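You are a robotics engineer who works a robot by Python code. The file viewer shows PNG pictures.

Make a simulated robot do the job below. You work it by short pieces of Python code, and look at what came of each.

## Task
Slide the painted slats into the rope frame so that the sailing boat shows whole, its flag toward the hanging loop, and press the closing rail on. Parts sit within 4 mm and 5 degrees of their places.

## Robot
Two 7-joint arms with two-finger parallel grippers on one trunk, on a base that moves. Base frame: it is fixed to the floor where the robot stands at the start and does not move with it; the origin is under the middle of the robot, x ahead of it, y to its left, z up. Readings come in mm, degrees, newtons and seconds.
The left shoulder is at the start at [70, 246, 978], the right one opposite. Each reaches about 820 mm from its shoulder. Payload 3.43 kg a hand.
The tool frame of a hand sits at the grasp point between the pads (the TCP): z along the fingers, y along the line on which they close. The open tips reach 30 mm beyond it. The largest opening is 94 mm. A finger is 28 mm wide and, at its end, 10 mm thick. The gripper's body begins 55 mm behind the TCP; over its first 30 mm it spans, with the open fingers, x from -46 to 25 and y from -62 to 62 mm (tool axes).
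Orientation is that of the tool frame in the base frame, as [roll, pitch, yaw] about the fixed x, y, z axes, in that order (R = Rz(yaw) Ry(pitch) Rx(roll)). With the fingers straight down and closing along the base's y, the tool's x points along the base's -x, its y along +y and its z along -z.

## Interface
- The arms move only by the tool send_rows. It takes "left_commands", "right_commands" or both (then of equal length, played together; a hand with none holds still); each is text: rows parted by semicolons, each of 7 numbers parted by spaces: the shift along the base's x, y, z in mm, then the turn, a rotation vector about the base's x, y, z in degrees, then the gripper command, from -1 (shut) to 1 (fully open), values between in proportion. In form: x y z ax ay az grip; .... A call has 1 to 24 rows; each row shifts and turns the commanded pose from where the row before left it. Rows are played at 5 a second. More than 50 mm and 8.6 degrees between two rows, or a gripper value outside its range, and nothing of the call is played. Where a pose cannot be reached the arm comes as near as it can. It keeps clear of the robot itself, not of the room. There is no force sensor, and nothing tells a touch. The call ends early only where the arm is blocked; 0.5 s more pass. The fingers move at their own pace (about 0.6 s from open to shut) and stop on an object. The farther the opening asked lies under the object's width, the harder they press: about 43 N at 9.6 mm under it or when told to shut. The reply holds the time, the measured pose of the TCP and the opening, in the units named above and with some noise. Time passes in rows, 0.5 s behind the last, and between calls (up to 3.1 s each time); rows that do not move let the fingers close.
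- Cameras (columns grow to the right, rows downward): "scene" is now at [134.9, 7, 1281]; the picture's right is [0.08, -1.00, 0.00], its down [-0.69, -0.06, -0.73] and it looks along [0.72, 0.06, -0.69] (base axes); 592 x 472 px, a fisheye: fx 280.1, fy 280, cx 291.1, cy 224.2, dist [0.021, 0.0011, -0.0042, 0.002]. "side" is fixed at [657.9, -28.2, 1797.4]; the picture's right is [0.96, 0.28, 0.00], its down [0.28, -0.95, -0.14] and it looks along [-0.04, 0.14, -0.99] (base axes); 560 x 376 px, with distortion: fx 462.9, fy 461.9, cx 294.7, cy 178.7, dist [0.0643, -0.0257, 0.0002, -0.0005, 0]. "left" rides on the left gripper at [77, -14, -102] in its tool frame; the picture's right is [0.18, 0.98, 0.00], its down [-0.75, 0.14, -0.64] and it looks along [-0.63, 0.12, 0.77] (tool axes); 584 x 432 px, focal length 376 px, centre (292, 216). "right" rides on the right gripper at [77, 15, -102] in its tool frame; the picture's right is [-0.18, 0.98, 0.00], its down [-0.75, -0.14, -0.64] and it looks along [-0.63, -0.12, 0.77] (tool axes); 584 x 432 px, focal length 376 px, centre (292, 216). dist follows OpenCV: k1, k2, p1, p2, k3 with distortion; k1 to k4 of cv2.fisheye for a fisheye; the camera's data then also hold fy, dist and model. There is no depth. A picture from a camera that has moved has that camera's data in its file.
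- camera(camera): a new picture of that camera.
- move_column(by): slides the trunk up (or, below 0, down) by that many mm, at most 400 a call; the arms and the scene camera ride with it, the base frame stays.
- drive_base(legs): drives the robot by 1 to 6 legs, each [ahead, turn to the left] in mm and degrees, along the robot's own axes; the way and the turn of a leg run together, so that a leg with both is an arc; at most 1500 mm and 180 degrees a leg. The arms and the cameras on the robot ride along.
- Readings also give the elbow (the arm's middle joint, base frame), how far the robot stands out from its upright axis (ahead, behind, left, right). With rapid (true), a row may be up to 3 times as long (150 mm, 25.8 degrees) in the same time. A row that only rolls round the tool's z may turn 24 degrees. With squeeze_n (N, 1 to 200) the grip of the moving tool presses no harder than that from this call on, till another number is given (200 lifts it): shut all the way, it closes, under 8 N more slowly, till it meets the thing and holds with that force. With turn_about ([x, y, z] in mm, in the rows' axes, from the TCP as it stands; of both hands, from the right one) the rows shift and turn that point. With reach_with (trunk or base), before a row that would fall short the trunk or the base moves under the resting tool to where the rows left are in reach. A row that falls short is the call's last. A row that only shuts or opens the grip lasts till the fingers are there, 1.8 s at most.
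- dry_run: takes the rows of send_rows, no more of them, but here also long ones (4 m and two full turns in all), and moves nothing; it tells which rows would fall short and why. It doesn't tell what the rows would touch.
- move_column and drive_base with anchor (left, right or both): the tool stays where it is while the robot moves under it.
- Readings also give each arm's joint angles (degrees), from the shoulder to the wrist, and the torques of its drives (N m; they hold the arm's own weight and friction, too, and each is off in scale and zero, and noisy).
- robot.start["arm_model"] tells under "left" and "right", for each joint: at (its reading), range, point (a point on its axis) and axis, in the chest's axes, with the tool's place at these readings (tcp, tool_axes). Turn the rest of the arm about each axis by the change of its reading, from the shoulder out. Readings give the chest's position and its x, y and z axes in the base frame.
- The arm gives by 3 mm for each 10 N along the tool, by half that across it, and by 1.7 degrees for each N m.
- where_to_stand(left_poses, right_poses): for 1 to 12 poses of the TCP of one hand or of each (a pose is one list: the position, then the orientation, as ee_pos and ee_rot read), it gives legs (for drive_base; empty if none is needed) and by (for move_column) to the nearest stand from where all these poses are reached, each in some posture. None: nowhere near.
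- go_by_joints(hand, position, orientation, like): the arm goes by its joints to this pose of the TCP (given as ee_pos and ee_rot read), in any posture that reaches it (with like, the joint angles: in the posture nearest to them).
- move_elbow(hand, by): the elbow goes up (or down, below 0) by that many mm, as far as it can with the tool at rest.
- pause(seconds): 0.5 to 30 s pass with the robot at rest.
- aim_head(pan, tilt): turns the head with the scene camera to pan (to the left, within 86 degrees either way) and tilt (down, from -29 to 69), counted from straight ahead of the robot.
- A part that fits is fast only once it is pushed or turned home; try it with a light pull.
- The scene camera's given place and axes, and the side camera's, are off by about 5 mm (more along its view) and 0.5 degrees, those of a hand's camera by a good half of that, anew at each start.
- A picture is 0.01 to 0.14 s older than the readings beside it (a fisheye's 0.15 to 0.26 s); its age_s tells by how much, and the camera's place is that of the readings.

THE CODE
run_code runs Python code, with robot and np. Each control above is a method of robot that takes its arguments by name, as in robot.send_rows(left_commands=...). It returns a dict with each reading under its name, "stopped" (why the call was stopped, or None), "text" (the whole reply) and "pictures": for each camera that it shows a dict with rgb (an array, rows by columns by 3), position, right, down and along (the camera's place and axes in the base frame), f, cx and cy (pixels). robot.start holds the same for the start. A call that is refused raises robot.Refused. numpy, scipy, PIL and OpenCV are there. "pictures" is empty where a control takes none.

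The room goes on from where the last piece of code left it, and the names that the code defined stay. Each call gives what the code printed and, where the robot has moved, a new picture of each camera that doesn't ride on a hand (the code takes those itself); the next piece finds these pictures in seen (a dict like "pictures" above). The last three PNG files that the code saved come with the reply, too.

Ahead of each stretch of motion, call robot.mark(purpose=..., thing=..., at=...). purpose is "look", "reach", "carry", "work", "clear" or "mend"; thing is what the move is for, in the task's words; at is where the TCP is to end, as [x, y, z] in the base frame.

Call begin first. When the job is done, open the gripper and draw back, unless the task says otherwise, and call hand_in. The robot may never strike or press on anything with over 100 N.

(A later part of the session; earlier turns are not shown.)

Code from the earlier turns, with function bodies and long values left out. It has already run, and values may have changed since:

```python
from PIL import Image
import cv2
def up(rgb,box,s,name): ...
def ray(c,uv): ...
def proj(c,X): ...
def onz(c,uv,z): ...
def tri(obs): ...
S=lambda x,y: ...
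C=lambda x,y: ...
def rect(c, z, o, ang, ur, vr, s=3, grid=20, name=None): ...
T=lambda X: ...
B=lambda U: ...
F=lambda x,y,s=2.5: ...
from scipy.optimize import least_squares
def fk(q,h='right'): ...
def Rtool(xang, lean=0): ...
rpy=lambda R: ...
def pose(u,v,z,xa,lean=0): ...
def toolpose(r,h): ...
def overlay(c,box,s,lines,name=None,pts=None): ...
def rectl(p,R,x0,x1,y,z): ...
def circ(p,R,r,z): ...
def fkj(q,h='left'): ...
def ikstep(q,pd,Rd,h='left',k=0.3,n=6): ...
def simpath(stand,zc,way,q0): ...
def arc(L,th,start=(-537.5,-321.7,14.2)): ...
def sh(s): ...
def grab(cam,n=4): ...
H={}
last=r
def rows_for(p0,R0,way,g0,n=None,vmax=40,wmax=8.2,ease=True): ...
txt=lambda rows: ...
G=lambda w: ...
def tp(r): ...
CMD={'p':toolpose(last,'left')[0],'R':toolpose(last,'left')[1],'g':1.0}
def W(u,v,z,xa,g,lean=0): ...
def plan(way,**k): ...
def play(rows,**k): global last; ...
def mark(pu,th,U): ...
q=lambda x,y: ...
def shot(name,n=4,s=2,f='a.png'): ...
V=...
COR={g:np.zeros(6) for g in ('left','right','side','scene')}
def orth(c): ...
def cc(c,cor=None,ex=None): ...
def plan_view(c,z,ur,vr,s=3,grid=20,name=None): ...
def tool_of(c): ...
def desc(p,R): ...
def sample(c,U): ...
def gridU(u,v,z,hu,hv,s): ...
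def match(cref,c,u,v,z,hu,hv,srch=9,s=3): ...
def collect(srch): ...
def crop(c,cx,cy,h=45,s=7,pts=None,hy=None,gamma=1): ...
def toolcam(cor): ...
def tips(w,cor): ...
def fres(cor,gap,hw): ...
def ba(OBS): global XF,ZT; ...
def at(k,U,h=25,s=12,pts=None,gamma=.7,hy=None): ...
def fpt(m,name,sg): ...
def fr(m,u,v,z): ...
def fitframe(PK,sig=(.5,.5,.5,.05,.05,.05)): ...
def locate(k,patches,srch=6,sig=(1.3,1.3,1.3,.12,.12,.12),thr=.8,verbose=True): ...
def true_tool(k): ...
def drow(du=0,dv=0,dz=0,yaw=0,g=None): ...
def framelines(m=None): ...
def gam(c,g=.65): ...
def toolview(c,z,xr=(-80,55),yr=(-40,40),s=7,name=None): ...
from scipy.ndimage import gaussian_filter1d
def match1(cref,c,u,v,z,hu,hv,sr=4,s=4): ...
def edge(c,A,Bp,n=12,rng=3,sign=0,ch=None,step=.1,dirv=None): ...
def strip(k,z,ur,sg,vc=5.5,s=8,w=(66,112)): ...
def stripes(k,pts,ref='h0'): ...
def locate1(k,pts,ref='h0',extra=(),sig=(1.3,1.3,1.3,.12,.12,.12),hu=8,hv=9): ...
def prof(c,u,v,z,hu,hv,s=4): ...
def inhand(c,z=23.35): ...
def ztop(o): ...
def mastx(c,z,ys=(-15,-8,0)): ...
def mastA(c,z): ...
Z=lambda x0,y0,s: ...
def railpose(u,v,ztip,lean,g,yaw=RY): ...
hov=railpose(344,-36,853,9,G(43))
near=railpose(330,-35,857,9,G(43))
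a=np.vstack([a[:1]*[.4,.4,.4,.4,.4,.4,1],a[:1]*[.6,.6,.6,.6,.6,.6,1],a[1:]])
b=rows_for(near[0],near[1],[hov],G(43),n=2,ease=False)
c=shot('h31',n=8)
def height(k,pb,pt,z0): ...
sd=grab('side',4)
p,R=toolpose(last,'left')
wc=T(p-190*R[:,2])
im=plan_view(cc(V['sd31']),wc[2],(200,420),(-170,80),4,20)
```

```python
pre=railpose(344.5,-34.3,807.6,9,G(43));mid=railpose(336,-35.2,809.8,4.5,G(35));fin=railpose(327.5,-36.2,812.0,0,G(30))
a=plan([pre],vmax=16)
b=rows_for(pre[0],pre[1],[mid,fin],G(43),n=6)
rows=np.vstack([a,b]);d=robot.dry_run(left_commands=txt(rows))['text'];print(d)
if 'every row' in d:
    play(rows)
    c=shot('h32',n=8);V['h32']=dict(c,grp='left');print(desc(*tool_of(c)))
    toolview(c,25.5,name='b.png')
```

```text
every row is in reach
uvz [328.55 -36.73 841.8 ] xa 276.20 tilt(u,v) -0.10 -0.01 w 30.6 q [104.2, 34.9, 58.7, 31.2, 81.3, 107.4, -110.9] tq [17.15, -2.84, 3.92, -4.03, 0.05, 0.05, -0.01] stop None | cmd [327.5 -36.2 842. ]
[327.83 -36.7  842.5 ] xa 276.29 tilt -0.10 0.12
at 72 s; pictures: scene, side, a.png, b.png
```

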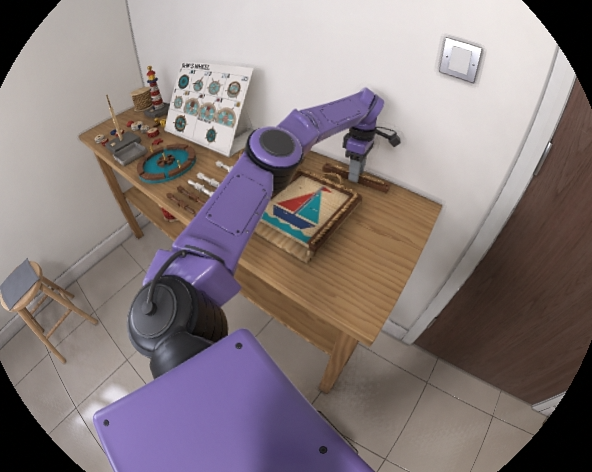

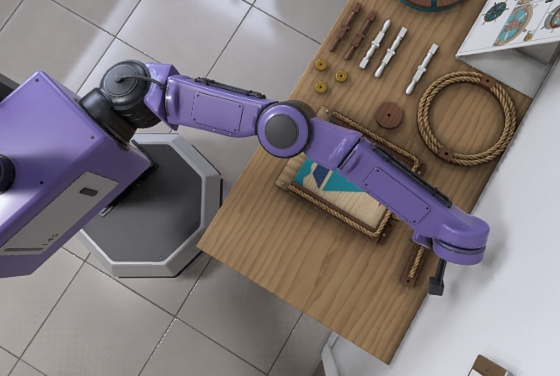

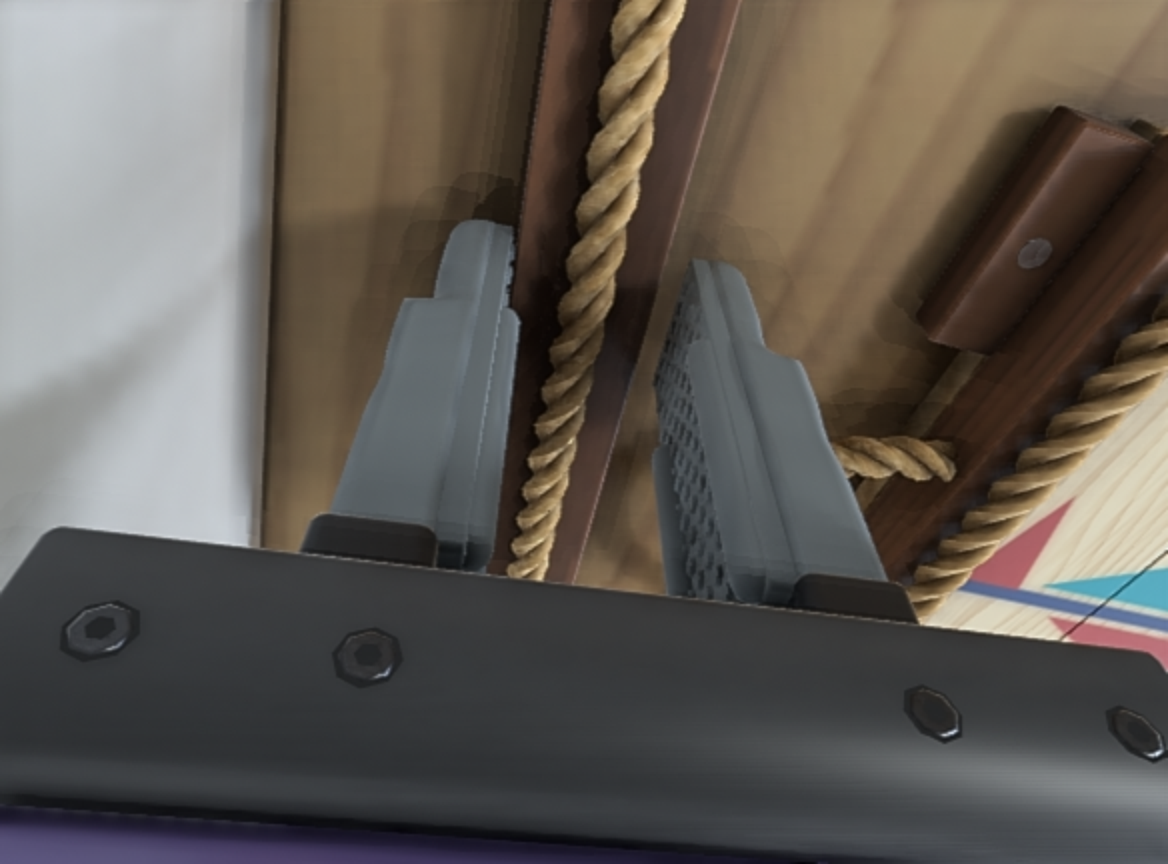

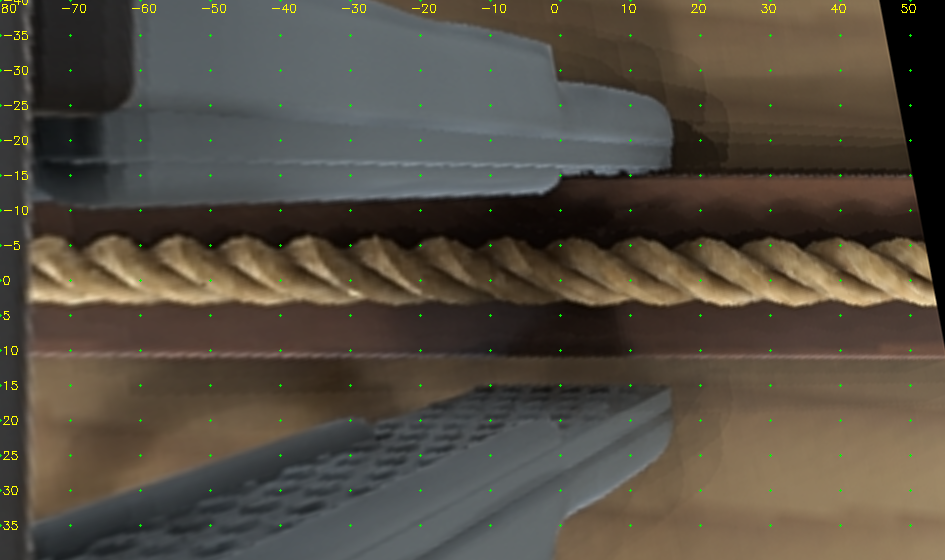

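```python
def period(xs,f,lo=8,hi=11):
    f=f-gaussian_filter1d(f,4/(xs[1]-xs[0]));w=np.hanning(len(f))**.5;Ps=np.arange(lo,hi,.002)
    z=np.array([(f*w*np.exp(-2j*np.pi*xs/P_)).sum() for P_ in Ps]);i=np.abs(z).argmax();return round(Ps[i],3),round(float(-np.angle(z[i])/2/np.pi*Ps[i]),2)
def along(c,ctr,yaw,z,xs,ys):
    a=np.radians(yaw);ex_=np.array([np.sin(a),-np.cos(a),0]);ey_=np.array([-np.cos(a),-np.sin(a),0])
    X,Y=np.meshgrid(xs,ys);return sample(c,np.array([ctr[0],ctr[1],z])+X[...,None]*ex_+Y[...,None]*ey_)
xs=np.arange(-78,78,.1);print('side',period(xs,along(cc(V['side0']),(346,-35.5),6.5,823.5,xs,np.arange(-1.5,1.6,.5))[...,1].mean(0)))
xs=np.arange(-78,40,.1);print('h31',period(xs,along(cc(V['h31']),(346.2,-35.5),6.5,823.5,xs,np.arange(-1.5,1.6,.5))[...,1].mean(0)))
def toolsample(c,z,xs,ys):
    t=toolcam(COR['left']);X,Y=np.meshgrid(xs,ys);uv=proj(t,np.stack([X,Y,np.full(X.shape,z)],-1).reshape(-1,3)).reshape(X.shape+(2,)).astype(np.float32)
    return cv2.remap(c['rgb'].astype(np.float32),uv[...,0],uv[...,1],cv2.INTER_CUBIC)
xs=np.arange(-64,48,.1);print('h32',period(xs,toolsample(H['h32'],17.5,xs,np.arange(-3.7,-.6,.5))[...,1].mean(0)))
ys=np.arange(-17,13.1,.25)
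f=toolsample(H['h32'],25.5,np.arange(25,45,.5),ys)[...,0].mean(1);print([(float(a),int(b)) for a,b in zip(ys,f) if a<-13 or a>9.3])
ys=np.arange(-15,15.1,.25);f=along(cc(V['h31']),(346.2,-35.5),6.5,816.3,np.arange(10,40,.5),ys)[...,0].mean(1);print([(float(a),int(b)) for a,b in zip(ys,f) if abs(a)>11])
# static features: table edge to tab screw
for k,px in(('h32',F(1034,253,2)),('h31',F(1068,215,2))):
    c=cc(V[k]);print(k,'screw',T(onz(c,px,806.3)))
    e=edge(c,[390,-70,798.3],[390,-45,798.3],3,4,0);print(T(onz(c,e,798.3))[:,0])
plan_view(cc(V['side0']),806.3,(235,400),(-110,-40),7,10,name='a.png');
```

```text
side (np.float64(9.006), -4.23)
h31 (np.float64(9.192), 1.41)
h32 (np.float64(9.126), 1.1)
[(-17.0, 52), (-16.75, 51), (-16.5, 51), (-16.25, 49), (-16.0, 40), (-15.75, 31), (-15.5, 30), (-15.25, 40), (-15.0, 65), (-14.75, 80), (-14.5, 87), (-14.25, 96), (-14.0, 100), (-13.75, 100), (-13.5, 99), (-13.25, 98), (9.5, 82), (9.75, 86), (10.0, 90), (10.25, 95), (10.5, 105), (10.75, 126), (11.0, 130), (11.25, 109), (11.5, 98), (11.75, 97), (12.0, 98), (12.25, 99), (12.5, 99), (12.75, 100), (13.0, 100)]
[(-15.0, 54), (-14.75, 49), (-14.5, 43), (-14.25, 40), (-14.0, 39), (-13.75, 39), (-13.5, 46), (-13.25, 60), (-13.0, 76), (-12.75, 86), (-12.5, 91), (-12.25, 94), (-12.0, 93), (-11.75, 92), (-11.5, 92), (-11.25, 91), (11.25, 85), (11.5, 86), (11.75, 89), (12.0, 93), (12.25, 101), (12.5, 115), (12.75, 132), (13.0, 132), (13.25, 113), (13.5, 97), (13.75, 92), (14.0, 92), (14.25, 94), (14.5, 95), (14.75, 96), (15.0, 96)]
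h32 screw [[249.46 -69.   806.3 ]]
[389.75 389.71 389.69]
h31 screw [[249.59 -70.48 806.3 ]]
[390.13 390.09 390.09]
at 72 s; pictures: a.png
```

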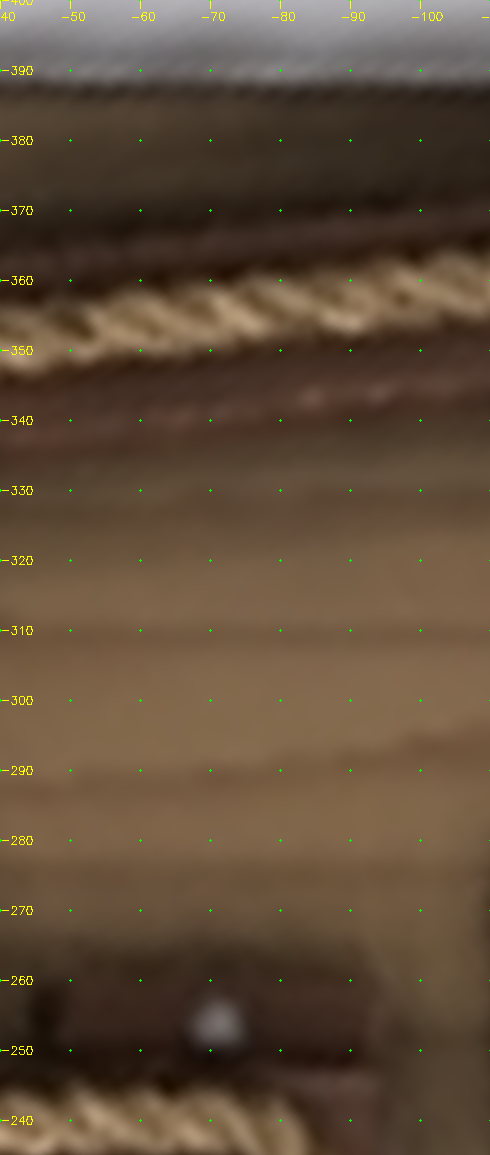

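```python
play(np.array([drow(g=-1)]))
c=shot('h33',n=8);V['h33']=dict(c,grp='left');print(desc(*tool_of(c)))
toolview(c,24.8,name='b.png')
ys=np.arange(-17,17.1,.1)
def railedges(c,z,xr):
    f=toolsample(c,z,np.arange(xr[0],xr[1],.5),ys)[...,0].mean(1);g=gaussian_filter1d(f,1.5,order=1)
    lo=ys[(ys<-11)&(ys>-15)][g[(ys<-11)&(ys>-15)].argmax()];m=(ys>11)&(ys<15);return lo.round(2),ys[m][f[m].argmax()].round(2),ys[m][g[m].argmin()].round(2)
for xr in((-70,-55),(-55,-40),(20,32),(32,46)): print(xr,railedges(c,24.8,xr))
Image.fromarray(np.hstack([crop(c,345,160,30,10,hy=45,gamma=.6),crop(H['h21'],365,170,30,10,hy=45,gamma=.6)])).save('c.png')
```

```text
uvz [328.52 -36.63 841.8 ] xa 276.20 tilt(u,v) -0.09 -0.11 w 25.0 q [104.1, 34.9, 58.7, 31.0, 81.4, 107.5, -111.1] tq [17.58, -2.33, 4.22, -3.38, 0.09, -0.11, 0.02] stop None | cmd [327.5 -36.2 842. ]
[327.85 -36.54 842.49] xa 276.28 tilt -0.11 0.03
(-70, -55) (np.float64(-11.1), np.float64(12.8), np.float64(13.1))
(-55, -40) (np.float64(-11.7), np.float64(12.7), np.float64(13.1))
(20, 32) (np.float64(-13.0), np.float64(12.8), np.float64(13.1))
(32, 46) (np.float64(-13.0), np.float64(12.8), np.float64(13.1))
at 73 s; pictures: scene, side, a.png, b.png, c.png
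```

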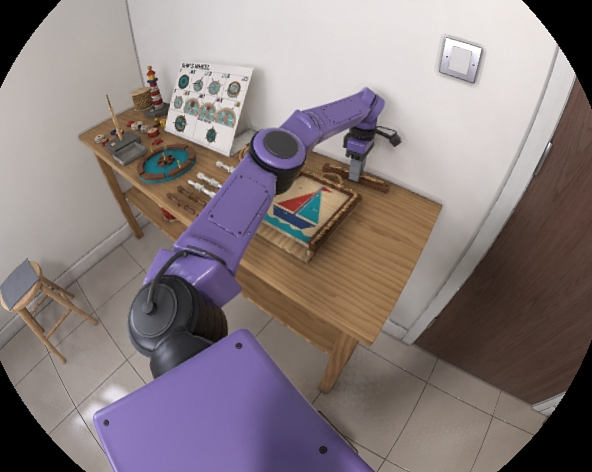

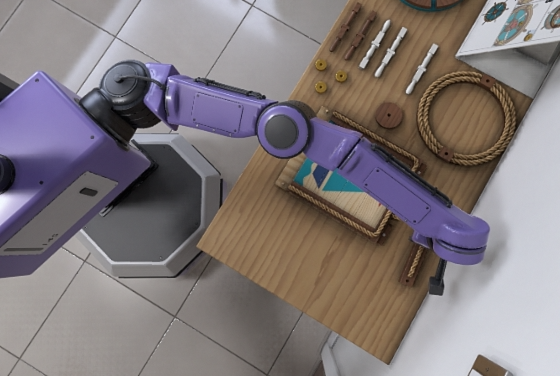

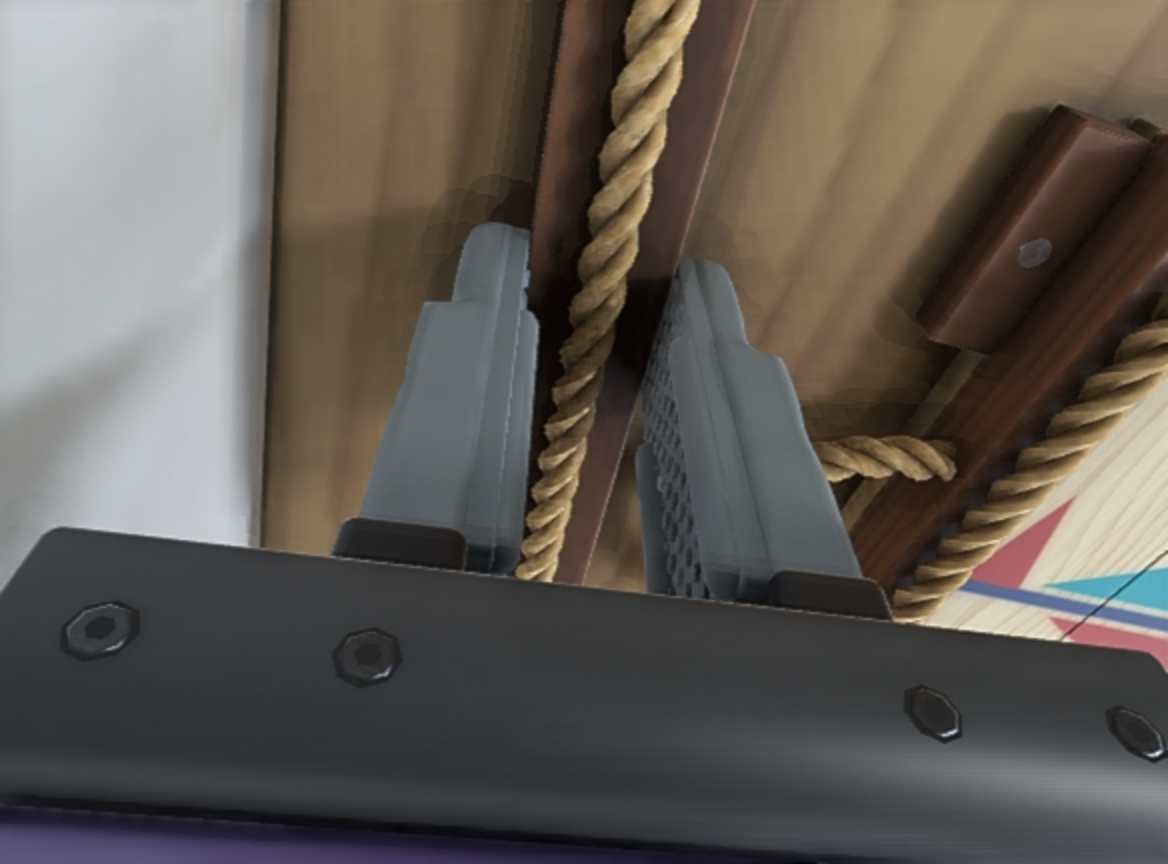

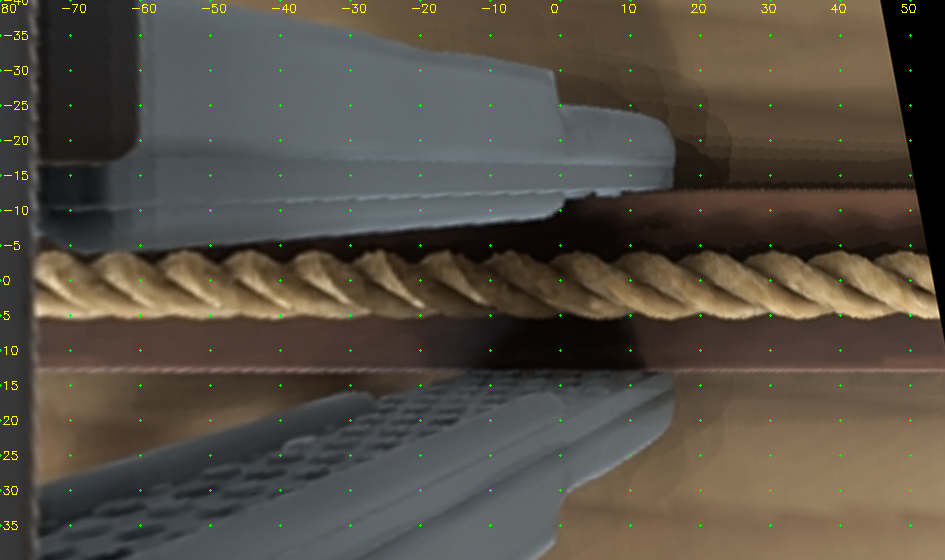

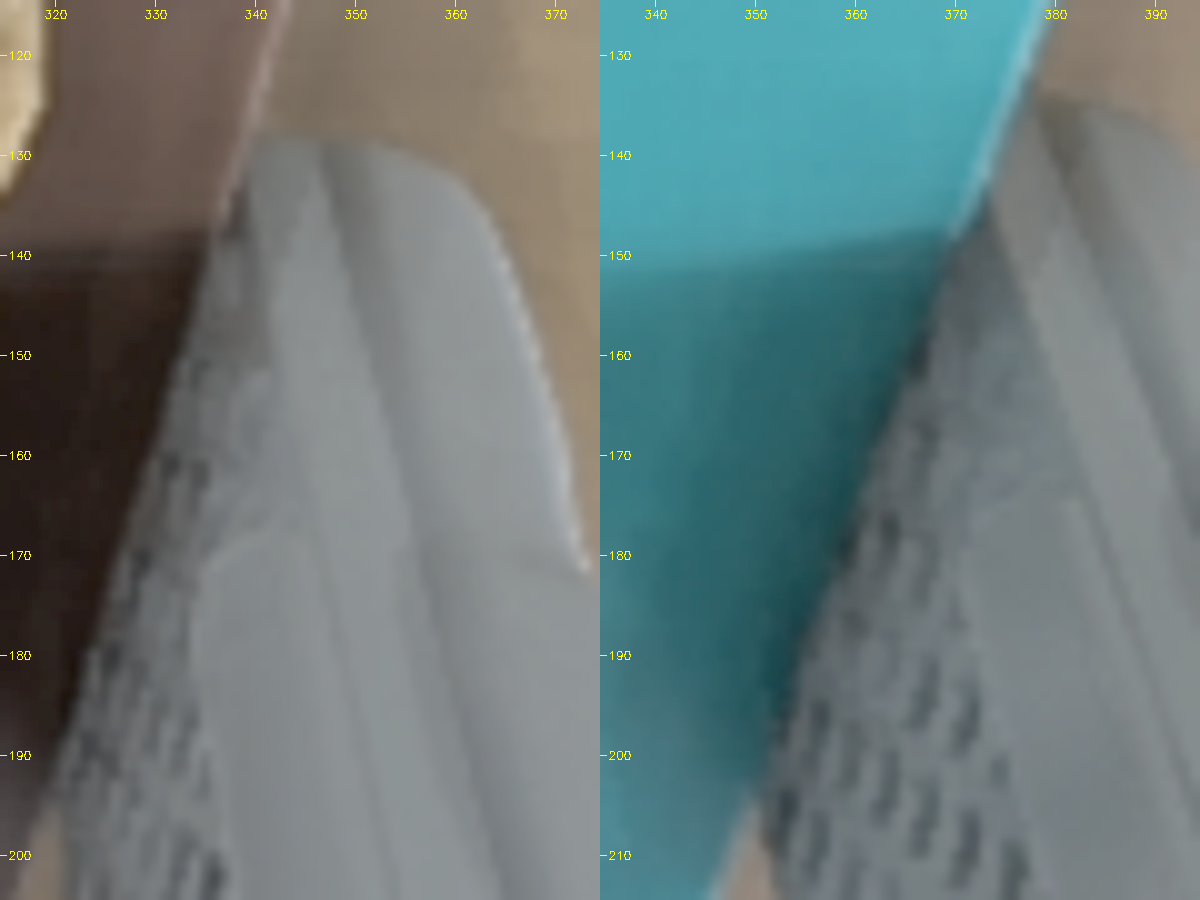

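```python
def silh(img,ys,thr=None):
    # far-side outline of the rope (first bright sample from -y)
    g=img[...,1];out=[]
    for j in range(g.shape[1]):
        f=gaussian_filter1d(g[:,j],1.0);d=np.gradient(f);m=d.max();i=np.argmax(d>.55*m)
        while i+1<len(d) and d[i+1]>d[i]: i+=1
        out.append(ys[i])
    return np.array(out)
def bumps(xs,y):
    y=gaussian_filter1d(y,4);z=y-gaussian_filter1d(y,60);out=[]
    for x0 in np.arange(xs[0]+13.5,xs[-1]-13.4,13.5):
        w=np.clip(1-np.abs(xs-x0)/13.5,0,None)**.7;ph=-np.angle((-z*w*np.exp(-2j*np.pi*(xs-x0)/9.0)).sum())/2/np.pi*9.0;out.append(round(x0+ph,2))
    return np.array(out)
ys=np.arange(-8,-1,.1)
xs=np.arange(-60,48,.1);im33=toolsample(H['h33'],20.3,xs,ys);b33=bumps(xs,silh(im33,ys));print('h33',b33,np.diff(b33))
# h31: rail top at 818.6 in its raw frame (width 26.1)
zt31=818.5;c=cc(V['h31'])
e1=edge(c,[361.5,-60,zt31],[349,50,zt31],8,3,1,ch=(1,0,0),dirv=np.array([-1,0,0]));E1=T(onz(c,e1,zt31));k1=np.polyfit(E1[:,1],E1[:,0],1);print('far edge',k1,np.degrees(np.arctan(-k1[0])))
yaw31=np.degrees(np.arctan(-k1[0]));ctr=(np.polyval(k1,-35.5)-13.05/np.cos(np.radians(yaw31)),-35.5)
xs=np.arange(-84,40,.1);im31=along(c,ctr,yaw31,zt31+4.5,xs,ys);b31=bumps(xs,silh(im31,ys));print('h31',b31,np.diff(b31))
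xs=np.arange(-110,-70,.05);yy=np.arange(-15,15,.05);im=along(c,ctr,yaw31,zt31,xs,yy);im=(255*(np.clip(im,0,255)/255)**.7).astype(np.uint8)
for x in range(-108,-70,2):
    for y in range(-14,15,2): cv2.circle(im,(int((x+110)*20),int((y+15)*20)),1,(0,255,0),-1)
    cv2.putText(im,str(x),(int((x+110)*20)-14,12),0,.38,(255,255,0),1)
Image.fromarray(im).save('a.png')
A_=along(c,ctr,yaw31,zt31+4.5,np.arange(-90,50,.125),np.arange(-15,15,.125));B_=toolsample(H['h33'],20.3,np.arange(-90,50,.125),np.arange(-15,15,.125))
Image.fromarray(np.clip(np.vstack([A_,B_]),0,255).astype(np.uint8)).save('b.png')
```

```text
h33 [-48.94 -31.24 -22.33  -4.1    4.93  22.94  31.96] [17.7   8.91 18.23  9.03 18.01  9.02]
far edge [ -0.12 354.93] 6.893104317762759
h31 [-66.14 -57.22 -39.12 -30.09 -12.09  -2.98   6.11  24.1 ] [ 8.92 18.1   9.03 18.    9.11  9.09 17.99]
at 73 s; pictures: a.png, b.png
```

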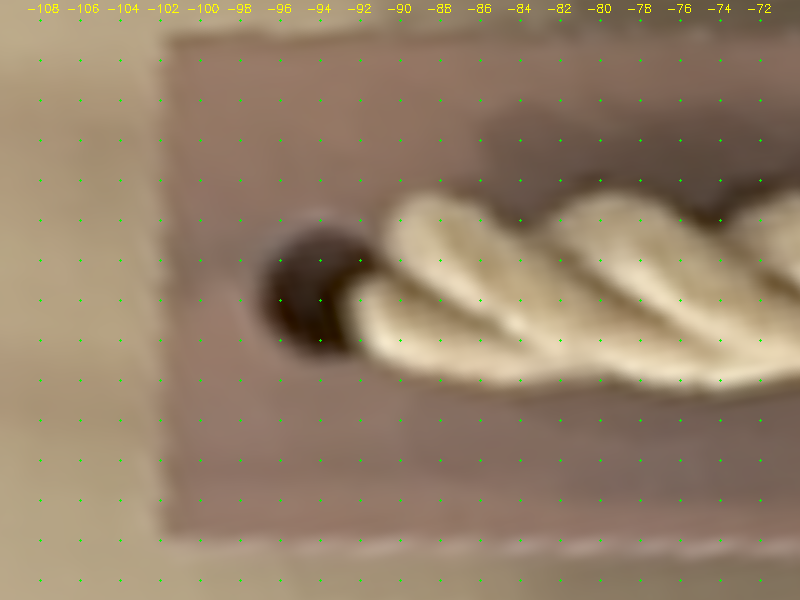

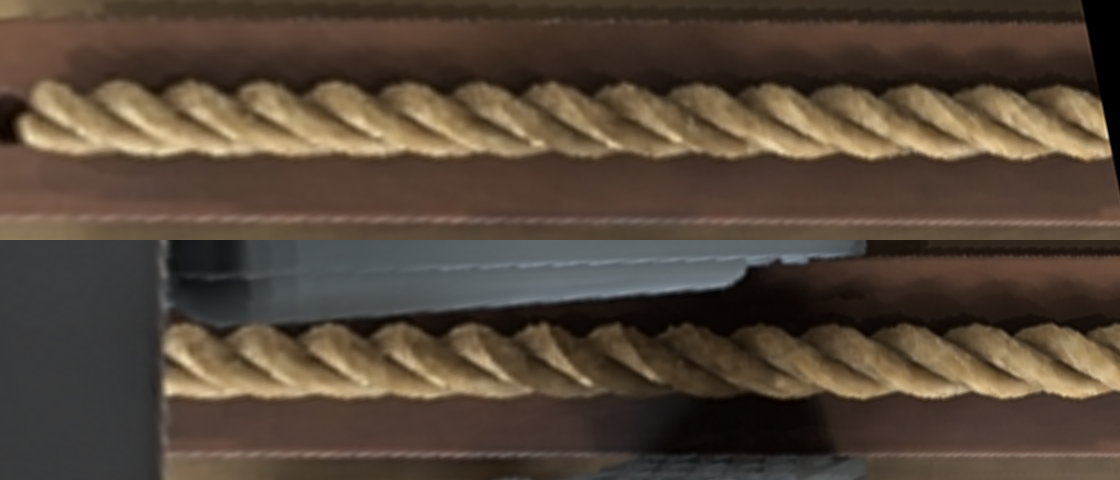

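```python
# h30: height from the slat pitch, then grain for v
def seams(k,z,vr=(-15,0)):
    c=cc(V[k]);us=np.arange(20,140,.05);g=np.stack(np.broadcast_arrays(us[:,None],np.arange(vr[0],vr[1],.5)[None,:],z),-1).astype(float)
    f=sample(c,g).mean(1);r_=gaussian_filter1d(f[:,0],3)
    out=[]
    for u0 in(28.6,78.8,129.2):
        m=np.abs(us-u0)<2;out.append(us[m][r_[m].argmax()])
    return np.array(out)
V['h30']['ex']=np.zeros(6);print(seams('h30',818.3),seams('h30',818.3,(-19,-12)))
locate1('h30',[(10,-25),(10,-10),(10,5),(10,20),(10,35),(10,50),(10,60)],hu=7,hv=9)
print(seams('h30',818.3))
c=cc(V['h30']);z8=Z(240,210,8)
print('peg near base',T(onz(c,z8(322,320),806.3)),'mid',T(onz(c,z8(321.5,400),812)),'L/R',T(onz(c,[z8(281,390),z8(362,405)],812)))
for z in(816,817,818): print('tip',z,T(onz(c,z8(323,460),z)))
print('corner',T(onz(c,z8(505,443),806.3)),'rail end',T(onz(c,z8(152,303),819.8)),T(onz(c,z8(149,340),824.3)))
e=edge(c,[-2.6,-35,806.3],[-2.6,95,806.3],10,3,1,dirv=np.array([1,0,0]));E=T(onz(c,e,806.3));print('board edge',E[:,0],np.degrees(np.polyfit(E[:,1],E[:,0],1)[0]))
e=edge(c,[28.5,-35,818.3],[28.5,80,818.3],10,3,-1,ch=(1,0,-1),dirv=np.array([1,0,0]));E=T(onz(c,e,818.3));print('slat edge',E[:,0],np.degrees(np.polyfit(E[:,1],E[:,0],1)[0]))
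print('mast',[T(onz(c,edge(c,[90,v,818.3],[125,v,818.3],3,2,s_,ch=(1,0,0),dirv=np.array([0,1,0])),818.3))[:,1] for v,s_ in((3.8,-1),(8.4,1))])
c=cc(V['h1']);z11=Z(288,226,11)
print('right peg h1',T(onz(c,z11(1060-616,692-484),806.3)),T(onz(c,[z11(1019-616,740-484),z11(1105-616,750-484)],809.5)))
e=edge(c,[-2.6,-92,806.3],[-2.6,-50,806.3],6,3,1,dirv=np.array([1,0,0]));E=T(onz(c,e,806.3));print('board edge h1',E[:,0])
e=edge(c,[0,-96,806.3],[24,-96,806.3],4,3,1,dirv=np.array([0,1,0]));E=T(onz(c,e,806.3));print('board side h1',E[:,1])
```

```text
[ 26.6  78.8 129.2] [ 26.6   78.85 129.2 ]
miss 10 50
miss 10 60
ex [-0.12  0.3   0.71 -0.   -0.    0.  ] res [ 0.08 -0.13 -0.16 -0.16  0.33]
true tool [ 23.19   5.47 877.06] xa 270.06 tilt 0.04 -0.13
[ 26.6  78.7 129. ]
peg near base [[ 14.02  96.98 806.3 ]] mid [[ 13.44  99.84 812.  ]] L/R [[ 16.66  99.33 812.  ]
 [ 10.31  99.81 812.  ]]
tip 816 [[ 12.85 102.13 816.  ]]
tip 817 [[ 13.01 101.05 817.  ]]
tip 818 [[ 13.17  99.97 818.  ]]
corner [[ -2.73 107.96 806.3 ]] rail end [[ 28.04  84.2  819.8 ]] [[ 28.07  83.33 824.3 ]]
board edge [-2.81 -2.82 -2.83 -2.84 -2.81 -2.82 -2.77 -2.78 -2.78 -2.73] 0.035066551313407995
slat edge [28.57 28.58 28.58 28.59 28.59 28.64 28.65 28.66 28.61 28.61] 0.031500753709186854
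mast [array([3.76, 3.76, 3.76]), array([8.4 , 8.49, 8.49])]
right peg h1 [[ 14.67 -90.61 806.3 ]] [[ 17.22 -88.6  809.5 ]
 [ 11.26 -88.94 809.5 ]]
board edge h1 [-2.28 -2.27 -2.18 -2.17 -2.25 -2.25]
board side h1 [-96.7  -96.8  -96.99 -96.79]
at 73 s; pictures: none, as the robot has not moved
```

```python
mark('carry','closing rail',[13.4,5.2,864])
a=np.array([drow(-.3,0,6),drow(-1.2,0,12),drow(-5,0,16)]);p1=CMD['p']+a[:,:3].sum(0)
b=rows_for(p1,CMD['R'],[W(292,-33,894,276,-1),W(60,0,897,270.8,-1),W(14,5.4,891,270,-1)],-1,vmax=32,ease=False)
d=rows_for(B([14,5.4,891]),Rtool(270),[W(11.5,5.6,880,270,-1)],-1,n=2,ease=False)
rows=np.vstack([a,b,d]);print(T(CMD['p']+np.cumsum(rows[:,:3],0)).T);dr=robot.dry_run(left_commands=txt(rows))['text'];print(dr)
PT=[('h30',90,6,818.3,9,11),('h30',108,6,818.3,9,11),('h30',96,52,818.3,8,13),('h30',92,-12,818.3,9,6),('h30',122,36,818.3,8,10),('h30',54,-22,818.3,6,10),('h30',52,-6,818.3,6,6)]
if 'every row' in dr:
    play(rows)
    c=shot('h34',n=8);V['h34']=dict(c,grp='left');print(desc(*tool_of(c)))
    locate('h34',PT)
    print([railedges(c,24.8,xr) for xr in((-70,-55),(20,32),(32,46))]);xs=np.arange(-60,48,.1);y7=np.arange(-8,-1,.1);print(bumps(xs,silh(toolsample(c,20.3,xs,y7),y7)))
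```

```text
[[327.2  326.   321.   294.44 265.6  235.42 204.23 172.39 140.22 108.06  76.26  45.04  14.    12.75  11.5 ]
 [-36.2  -36.2  -36.2  -33.29 -29.63 -25.42 -20.84 -16.05 -11.22  -6.52  -2.12   1.83   5.4    5.5    5.6 ]
 [848.   860.   876.   893.72 894.85 895.58 896.13 896.52 896.78 896.93 896.99 896.02 891.   885.5  880.  ]]
every row is in reach
uvz [ 12.72   5.18 879.1 ] xa 269.70 tilt(u,v) -0.10 -0.10 w 25.0 q [137.7, 105.9, 64.6, 128.5, 31.8, 150.5, -111.6] tq [4.56, -9.54, 6.97, -0.83, 0.12, -0.1, 0.05] stop None | cmd [ 11.5   5.6 880. ]
[ 11.84   5.   881.32] xa 269.70 tilt -0.15 -0.16
ex [ 0.28 -0.97  0.52  0.04  0.03  0.08] sd [0.32 0.4  0.37 0.12 0.1  0.1 ] res [-0.08 -0.03  0.13  0.05  0.07 -0.03 -0.19 -0.93  0.07 -0.03  0.04  0.1  -0.03  0.34]
true tool [ 11.59   4.47 880.26] xa 269.65 tilt -0.22 -0.21
Traceback (most recent call last):
  File "code61", line 12, in <module>
    print([railedges(c,24.8,xr) for xr in((-70,-55),(20,32),(32,46))]);xs=np.arange(-60,48,.1);y7=np.arange(-8,-1,.1);print(bumps(xs,silh(toolsample(c,20.3,xs,y7),y7)))
           ~~~~~~~~~^^^^^^^^^^^
  File "code58", line 8, in railedges
    lo=ys[(ys<-11)&(ys>-15)][g[(ys<-11)&(ys>-15)].argmax()];m=(ys>11)&(ys<15);return lo.round(2),ys[m][f[m].argmax()].round(2),ys[m][g[m].argmin()].round(2)
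                             ~~~~~~~~~~~~~~~~~~~~~~~~~~~^^
ValueError: attempt to get argmax of an empty sequence
at 76 s; pictures: scene, side, a.png
```

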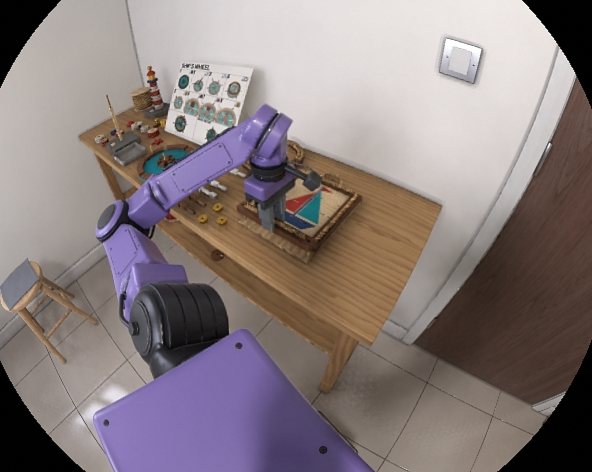

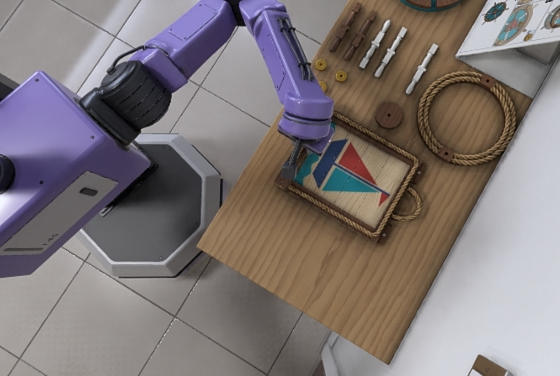

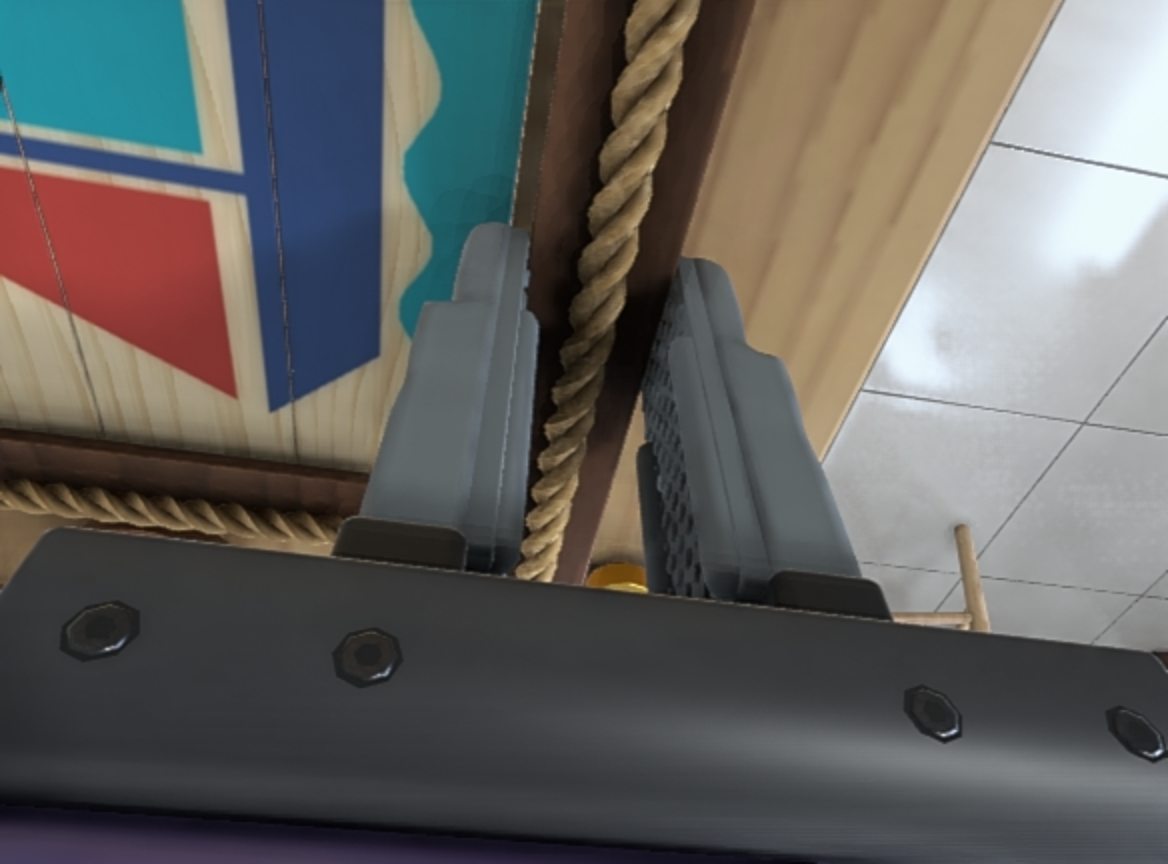

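```python
def railedges(c,z,xr):
    ys=np.arange(-17,17.1,.1);f=toolsample(c,z,np.arange(xr[0],xr[1],.5),ys)[...,0].mean(1);g=np.abs(gaussian_filter1d(f,1.5,order=1))
    a=(ys<-12)&(ys>-14);m=(ys>11.5)&(ys<15);return round(float(ys[a][g[a].argmax()]),2),round(float(ys[m][g[m].argmax()]),2)
def ropeshift(c):
    xs=np.arange(-60,48,.1);y7=np.arange(-8,-1,.1);return bumps(xs,silh(toolsample(c,20.3,xs,y7),y7))
def holes(k):
    p,R=true_tool(k);h=T([p+R@np.array([x,.05,42.8]) for x in(-94.8,92.7)]);print('holes',h.ravel(),'err',(h[:,:2]-[[13.45,100],[13.35,-87.5]]).ravel());return h
c=H['h34'];print([railedges(c,24.8,xr) for xr in((-70,-55),(20,32),(32,46))],ropeshift(c))
PT=[('h30',90,6,818.3,9,11),('h30',108,6,818.3,9,11),('h30',100,54,818.3,9,13),('h30',92,-12,818.3,9,6),('h30',122,36,818.3,8,10),('h30',54,-22,818.3,6,10),('h30',53,-8,818.3,6,7)]
locate('h34',PT);h=holes('h34')
def slatedge(k,vr=(-30,-2)):
    c=cc(V[k]);e=edge(c,[28.6,vr[0],818.3],[28.6,vr[1],818.3],5,2,-1,ch=(1,0,-1),dirv=np.array([1,0,0]));print('slat edge',T(onz(c,e,818.3))[:,0])
slatedge('h34')
Image.fromarray(np.vstack([plan_view(cc(V['h30']),818.3,(20,130),(-45,115),5),plan_view(cc(V['h34']),818.3,(20,130),(-45,115),5)])).save('b.png')
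```

```text
[(-12.9, 12.3), (-13.1, 13.0), (-13.0, 13.0)] [-49.03 -31.25 -22.28  -4.16   4.88  22.88  31.89]
ex [ 0.27 -0.98  0.54  0.04  0.02  0.08] sd [0.32 0.4  0.37 0.12 0.1  0.1 ] res [-0.08 -0.03  0.12  0.05  0.06 -0.04 -0.18 -0.9   0.06 -0.02  0.05  0.09 -0.03  0.33]
true tool [ 11.59   4.48 880.24] xa 269.65 tilt -0.22 -0.21
holes [ 11.96  99.13 837.09  10.82 -88.37 837.78] err [-1.49 -0.87 -2.53 -0.87]
slat edge [28.56 28.56 28.64 28.64 28.6 ]
at 76 s; pictures: b.png
```

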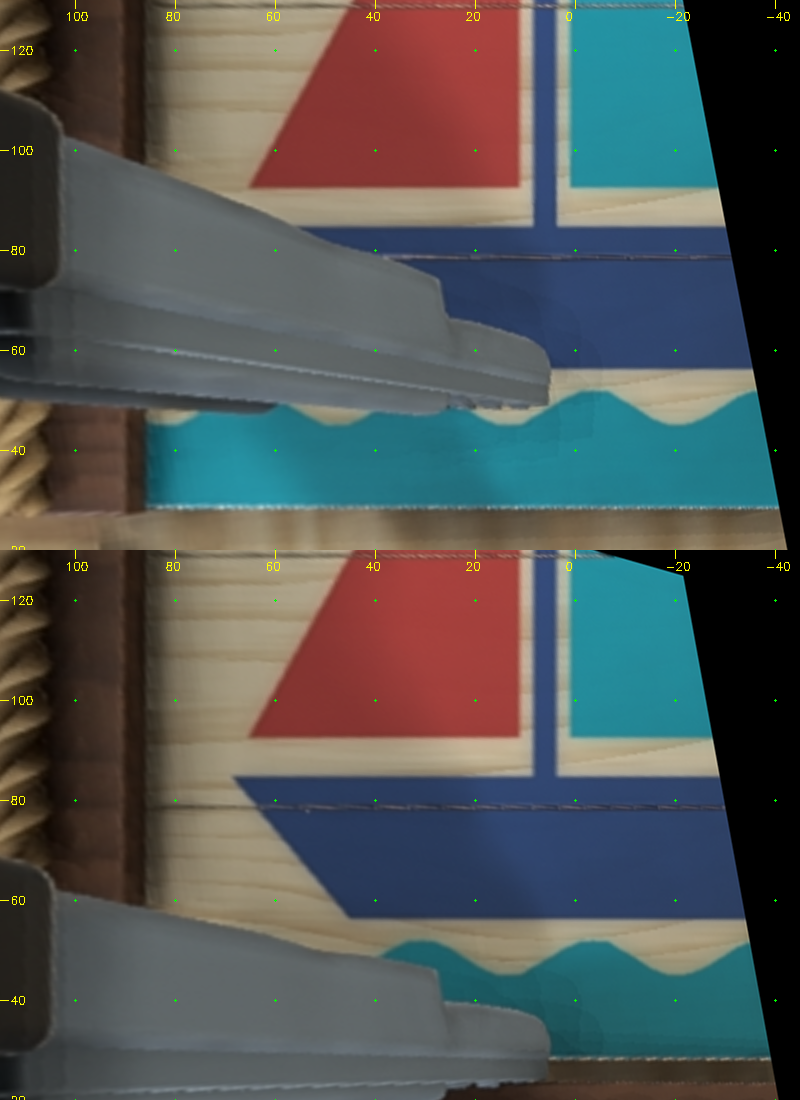

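```python
play(np.array([drow(.8,.5,-6,.16),drow(.7,.4,-6,.16),drow(.2,0,-3.6)]))
PT=[('h30',90,6,818.3,9,11),('h30',104,6,818.3,9,9),('h30',100,54,818.3,9,13),('h30',92,-8,818.3,9,6),('h34',78,58,818.3,8,9),('h34',119,40,818.3,8,10),('h30',54,-20,818.3,6,10),('h34',54,-3,818.3,6,9)]
c=shot('h35',n=8);V['h35']=dict(c,grp='left');print(desc(*tool_of(c)))
locate('h35',PT);h=holes('h35');slatedge('h35',(-30,-8))
```

```text
uvz [ 13.4    5.35 864.7 ] xa 270.40 tilt(u,v) 0.20 0.20 w 25.0 q [138.1, 107.5, 61.7, 129.4, 31.6, 147.2, -109.2] tq [5.38, -8.8, 7.02, 0.09, 0.0, -0.12, 0.04] stop None | cmd [ 13.2   6.5 864.4]
[ 12.66   5.08 865.75] xa 270.27 tilt 0.10 0.21
ex [-0.07 -0.93  1.02  0.01 -0.    0.04] sd [0.27 0.34 0.31 0.11 0.09 0.08] res [-0.07  0.02  0.32  0.1   0.02 -0.06 -0.07 -0.36 -0.02 -0.02 -0.06  0.04 -0.01  0.11 -0.01  0.03]
true tool [ 12.75   5.02 864.35] xa 270.23 tilt 0.08 0.19
holes [ 12.37  99.96 821.87  13.14 -87.54 821.25] err [-1.08 -0.04 -0.21 -0.04]
slat edge [28.6  28.64 28.64 28.64 28.71]
at 77 s; pictures: scene, side, a.png
```

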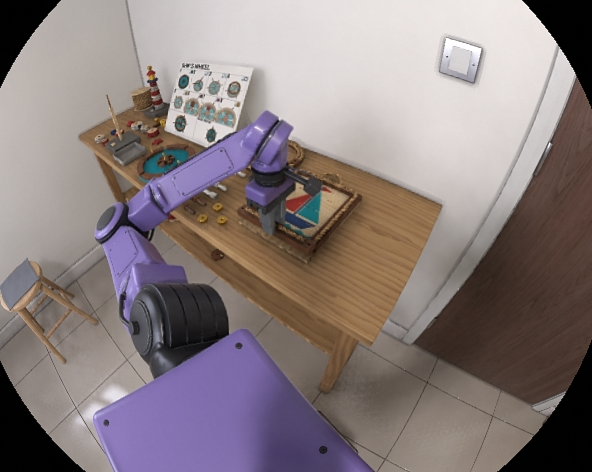

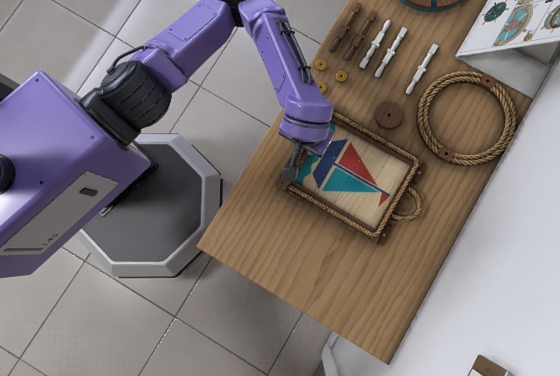

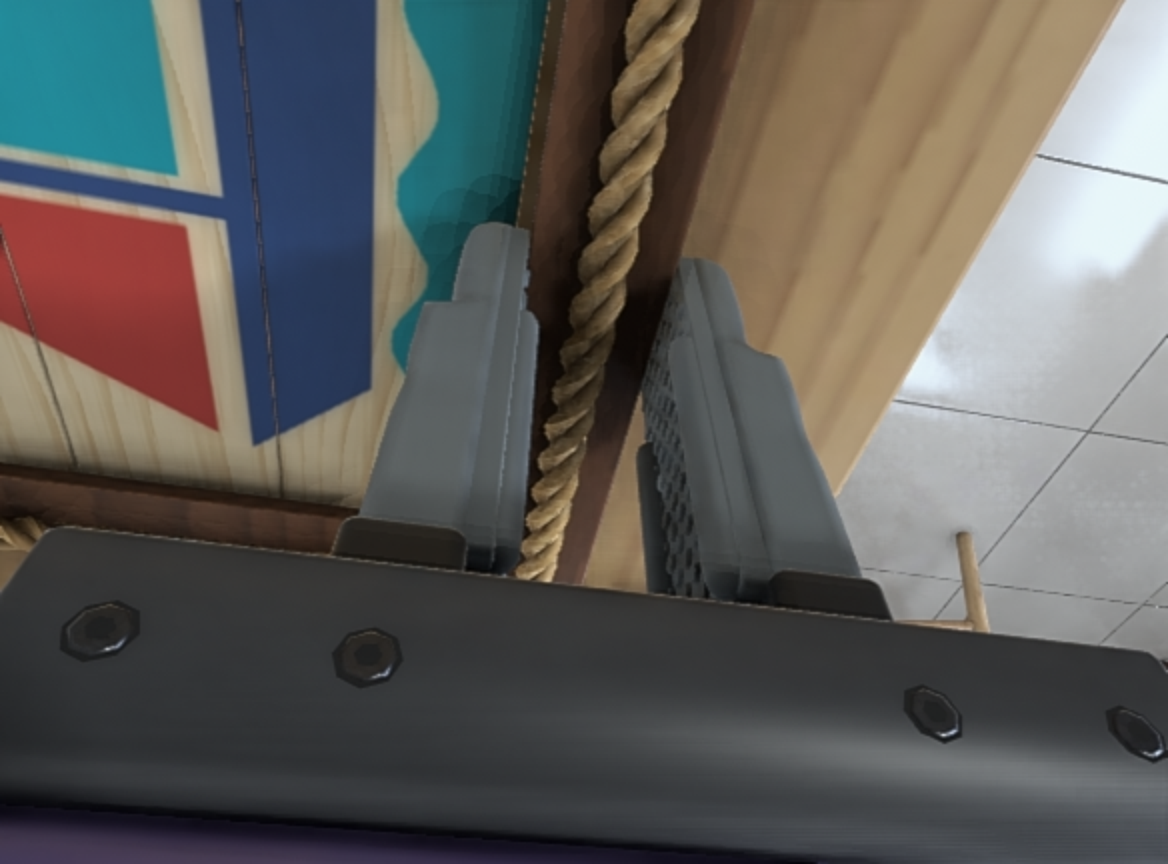

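```python
sd=grab('side',8);V['sd35']=dict(sd,grp='side',ex=V['side0']['ex'])
ims=[plan_view(cc(V['sd35']),839.3,(-10,45),(-110,-55),10,5),plan_view(cc(V['side0']),817.5,(-10,45),(-110,-55),10,5)]
Image.fromarray(np.hstack([(255*(i/255.)**.6).astype(np.uint8) for i in ims])).save('a.png')
def blob(k,U,sign,r=5):
    g=gridU(U[0],U[1],U[2],r,r,5);f=sample(cc(V[k]),g)[...,0]*sign;f=np.clip(f-(np.median(f)*.6+f.max()*.4),0,None);return (g[...,:2]*f[...,None]).sum((0,1))/f.sum()
print('hole',blob('sd35',(14,-87.5,839.3),-1),'peg',blob('side0',(13,-88,817.5),1,4))
```

```text
hole [ 13.97 -89.07] peg [ 11.42 -87.92]
at 77 s; pictures: a.png
```

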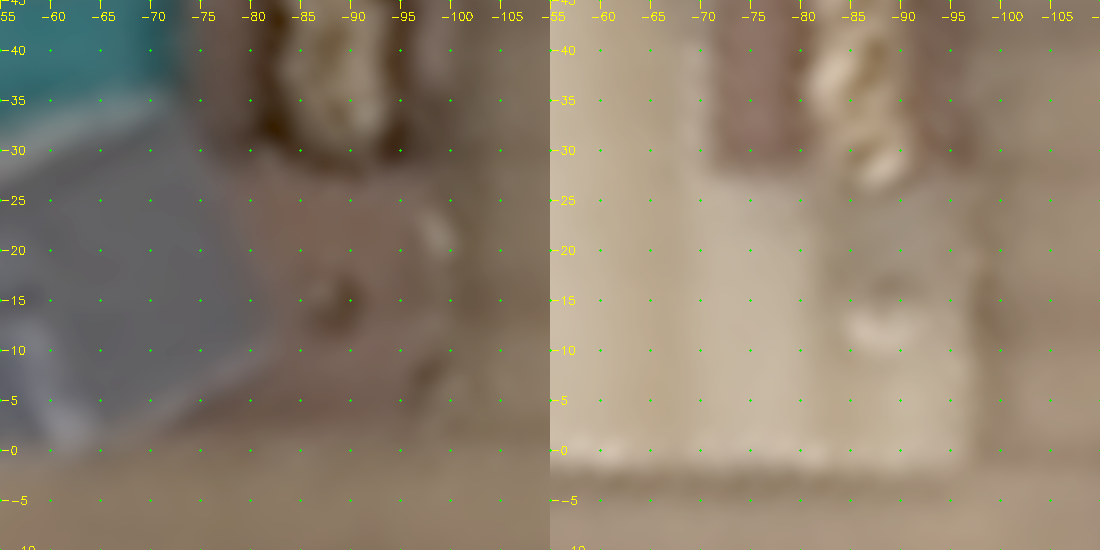

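```python
mark('work','closing rail',[13.4,5.2,849])
play(np.array([drow(.5,.2,-1.5,-.2),drow(0,0,-2),drow(0,0,-2),drow(0,0,-2.5)]))
c=shot('h36',n=8);V['h36']=dict(c,grp='left');print(desc(*tool_of(c)))
PT=[('h30',90,6,818.3,9,11),('h30',102,6,818.3,7,9),('h30',100,54,818.3,9,13),('h30',92,-6,818.3,9,6),('h35',78,58,818.3,8,9),('h35',115,42,818.3,8,10),('h30',54,-18,818.3,6,10),('h35',54,-1,818.3,6,9)]
locate('h36',PT);h=holes('h36');print(ropeshift(c),[railedges(c,24.8,xr) for xr in((-70,-55),(20,32),(32,46))])
```

```text
uvz [ 14.41   6.23 855.4 ] xa 269.90 tilt(u,v) 0.10 0.20 w 25.0 q [138.2, 108.2, 60.3, 129.5, 31.8, 145.5, -108.6] tq [4.5, -9.25, 7.04, -0.43, -0.07, -0.29, -0.01] stop None | cmd [ 13.7   6.7 856.4]
[ 13.17   4.99 857.38] xa 269.89 tilt 0.12 0.23
ex [-0.83 -0.92  1.34  0.04  0.03 -0.03] sd [0.28 0.33 0.31 0.11 0.1  0.09] res [-0.22 -0.14  0.05 -0.13 -0.12 -0.17 -0.12  0.09 -0.07 -0.06  3.46  1.86  0.02  0.16  0.1  -0.11]
true tool [ 13.92   5.23 855.71] xa 269.92 tilt 0.12 0.19
holes [ 14.09 100.17 813.22  13.84 -87.33 812.61] err [0.64 0.17 0.49 0.17]
[-49.01 -31.2  -22.21  -4.11   4.86  22.85  31.87] [(-12.3, 12.4), (-12.9, 12.6), (-13.0, 12.6)]
at 78 s; pictures: scene, side, a.png
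```

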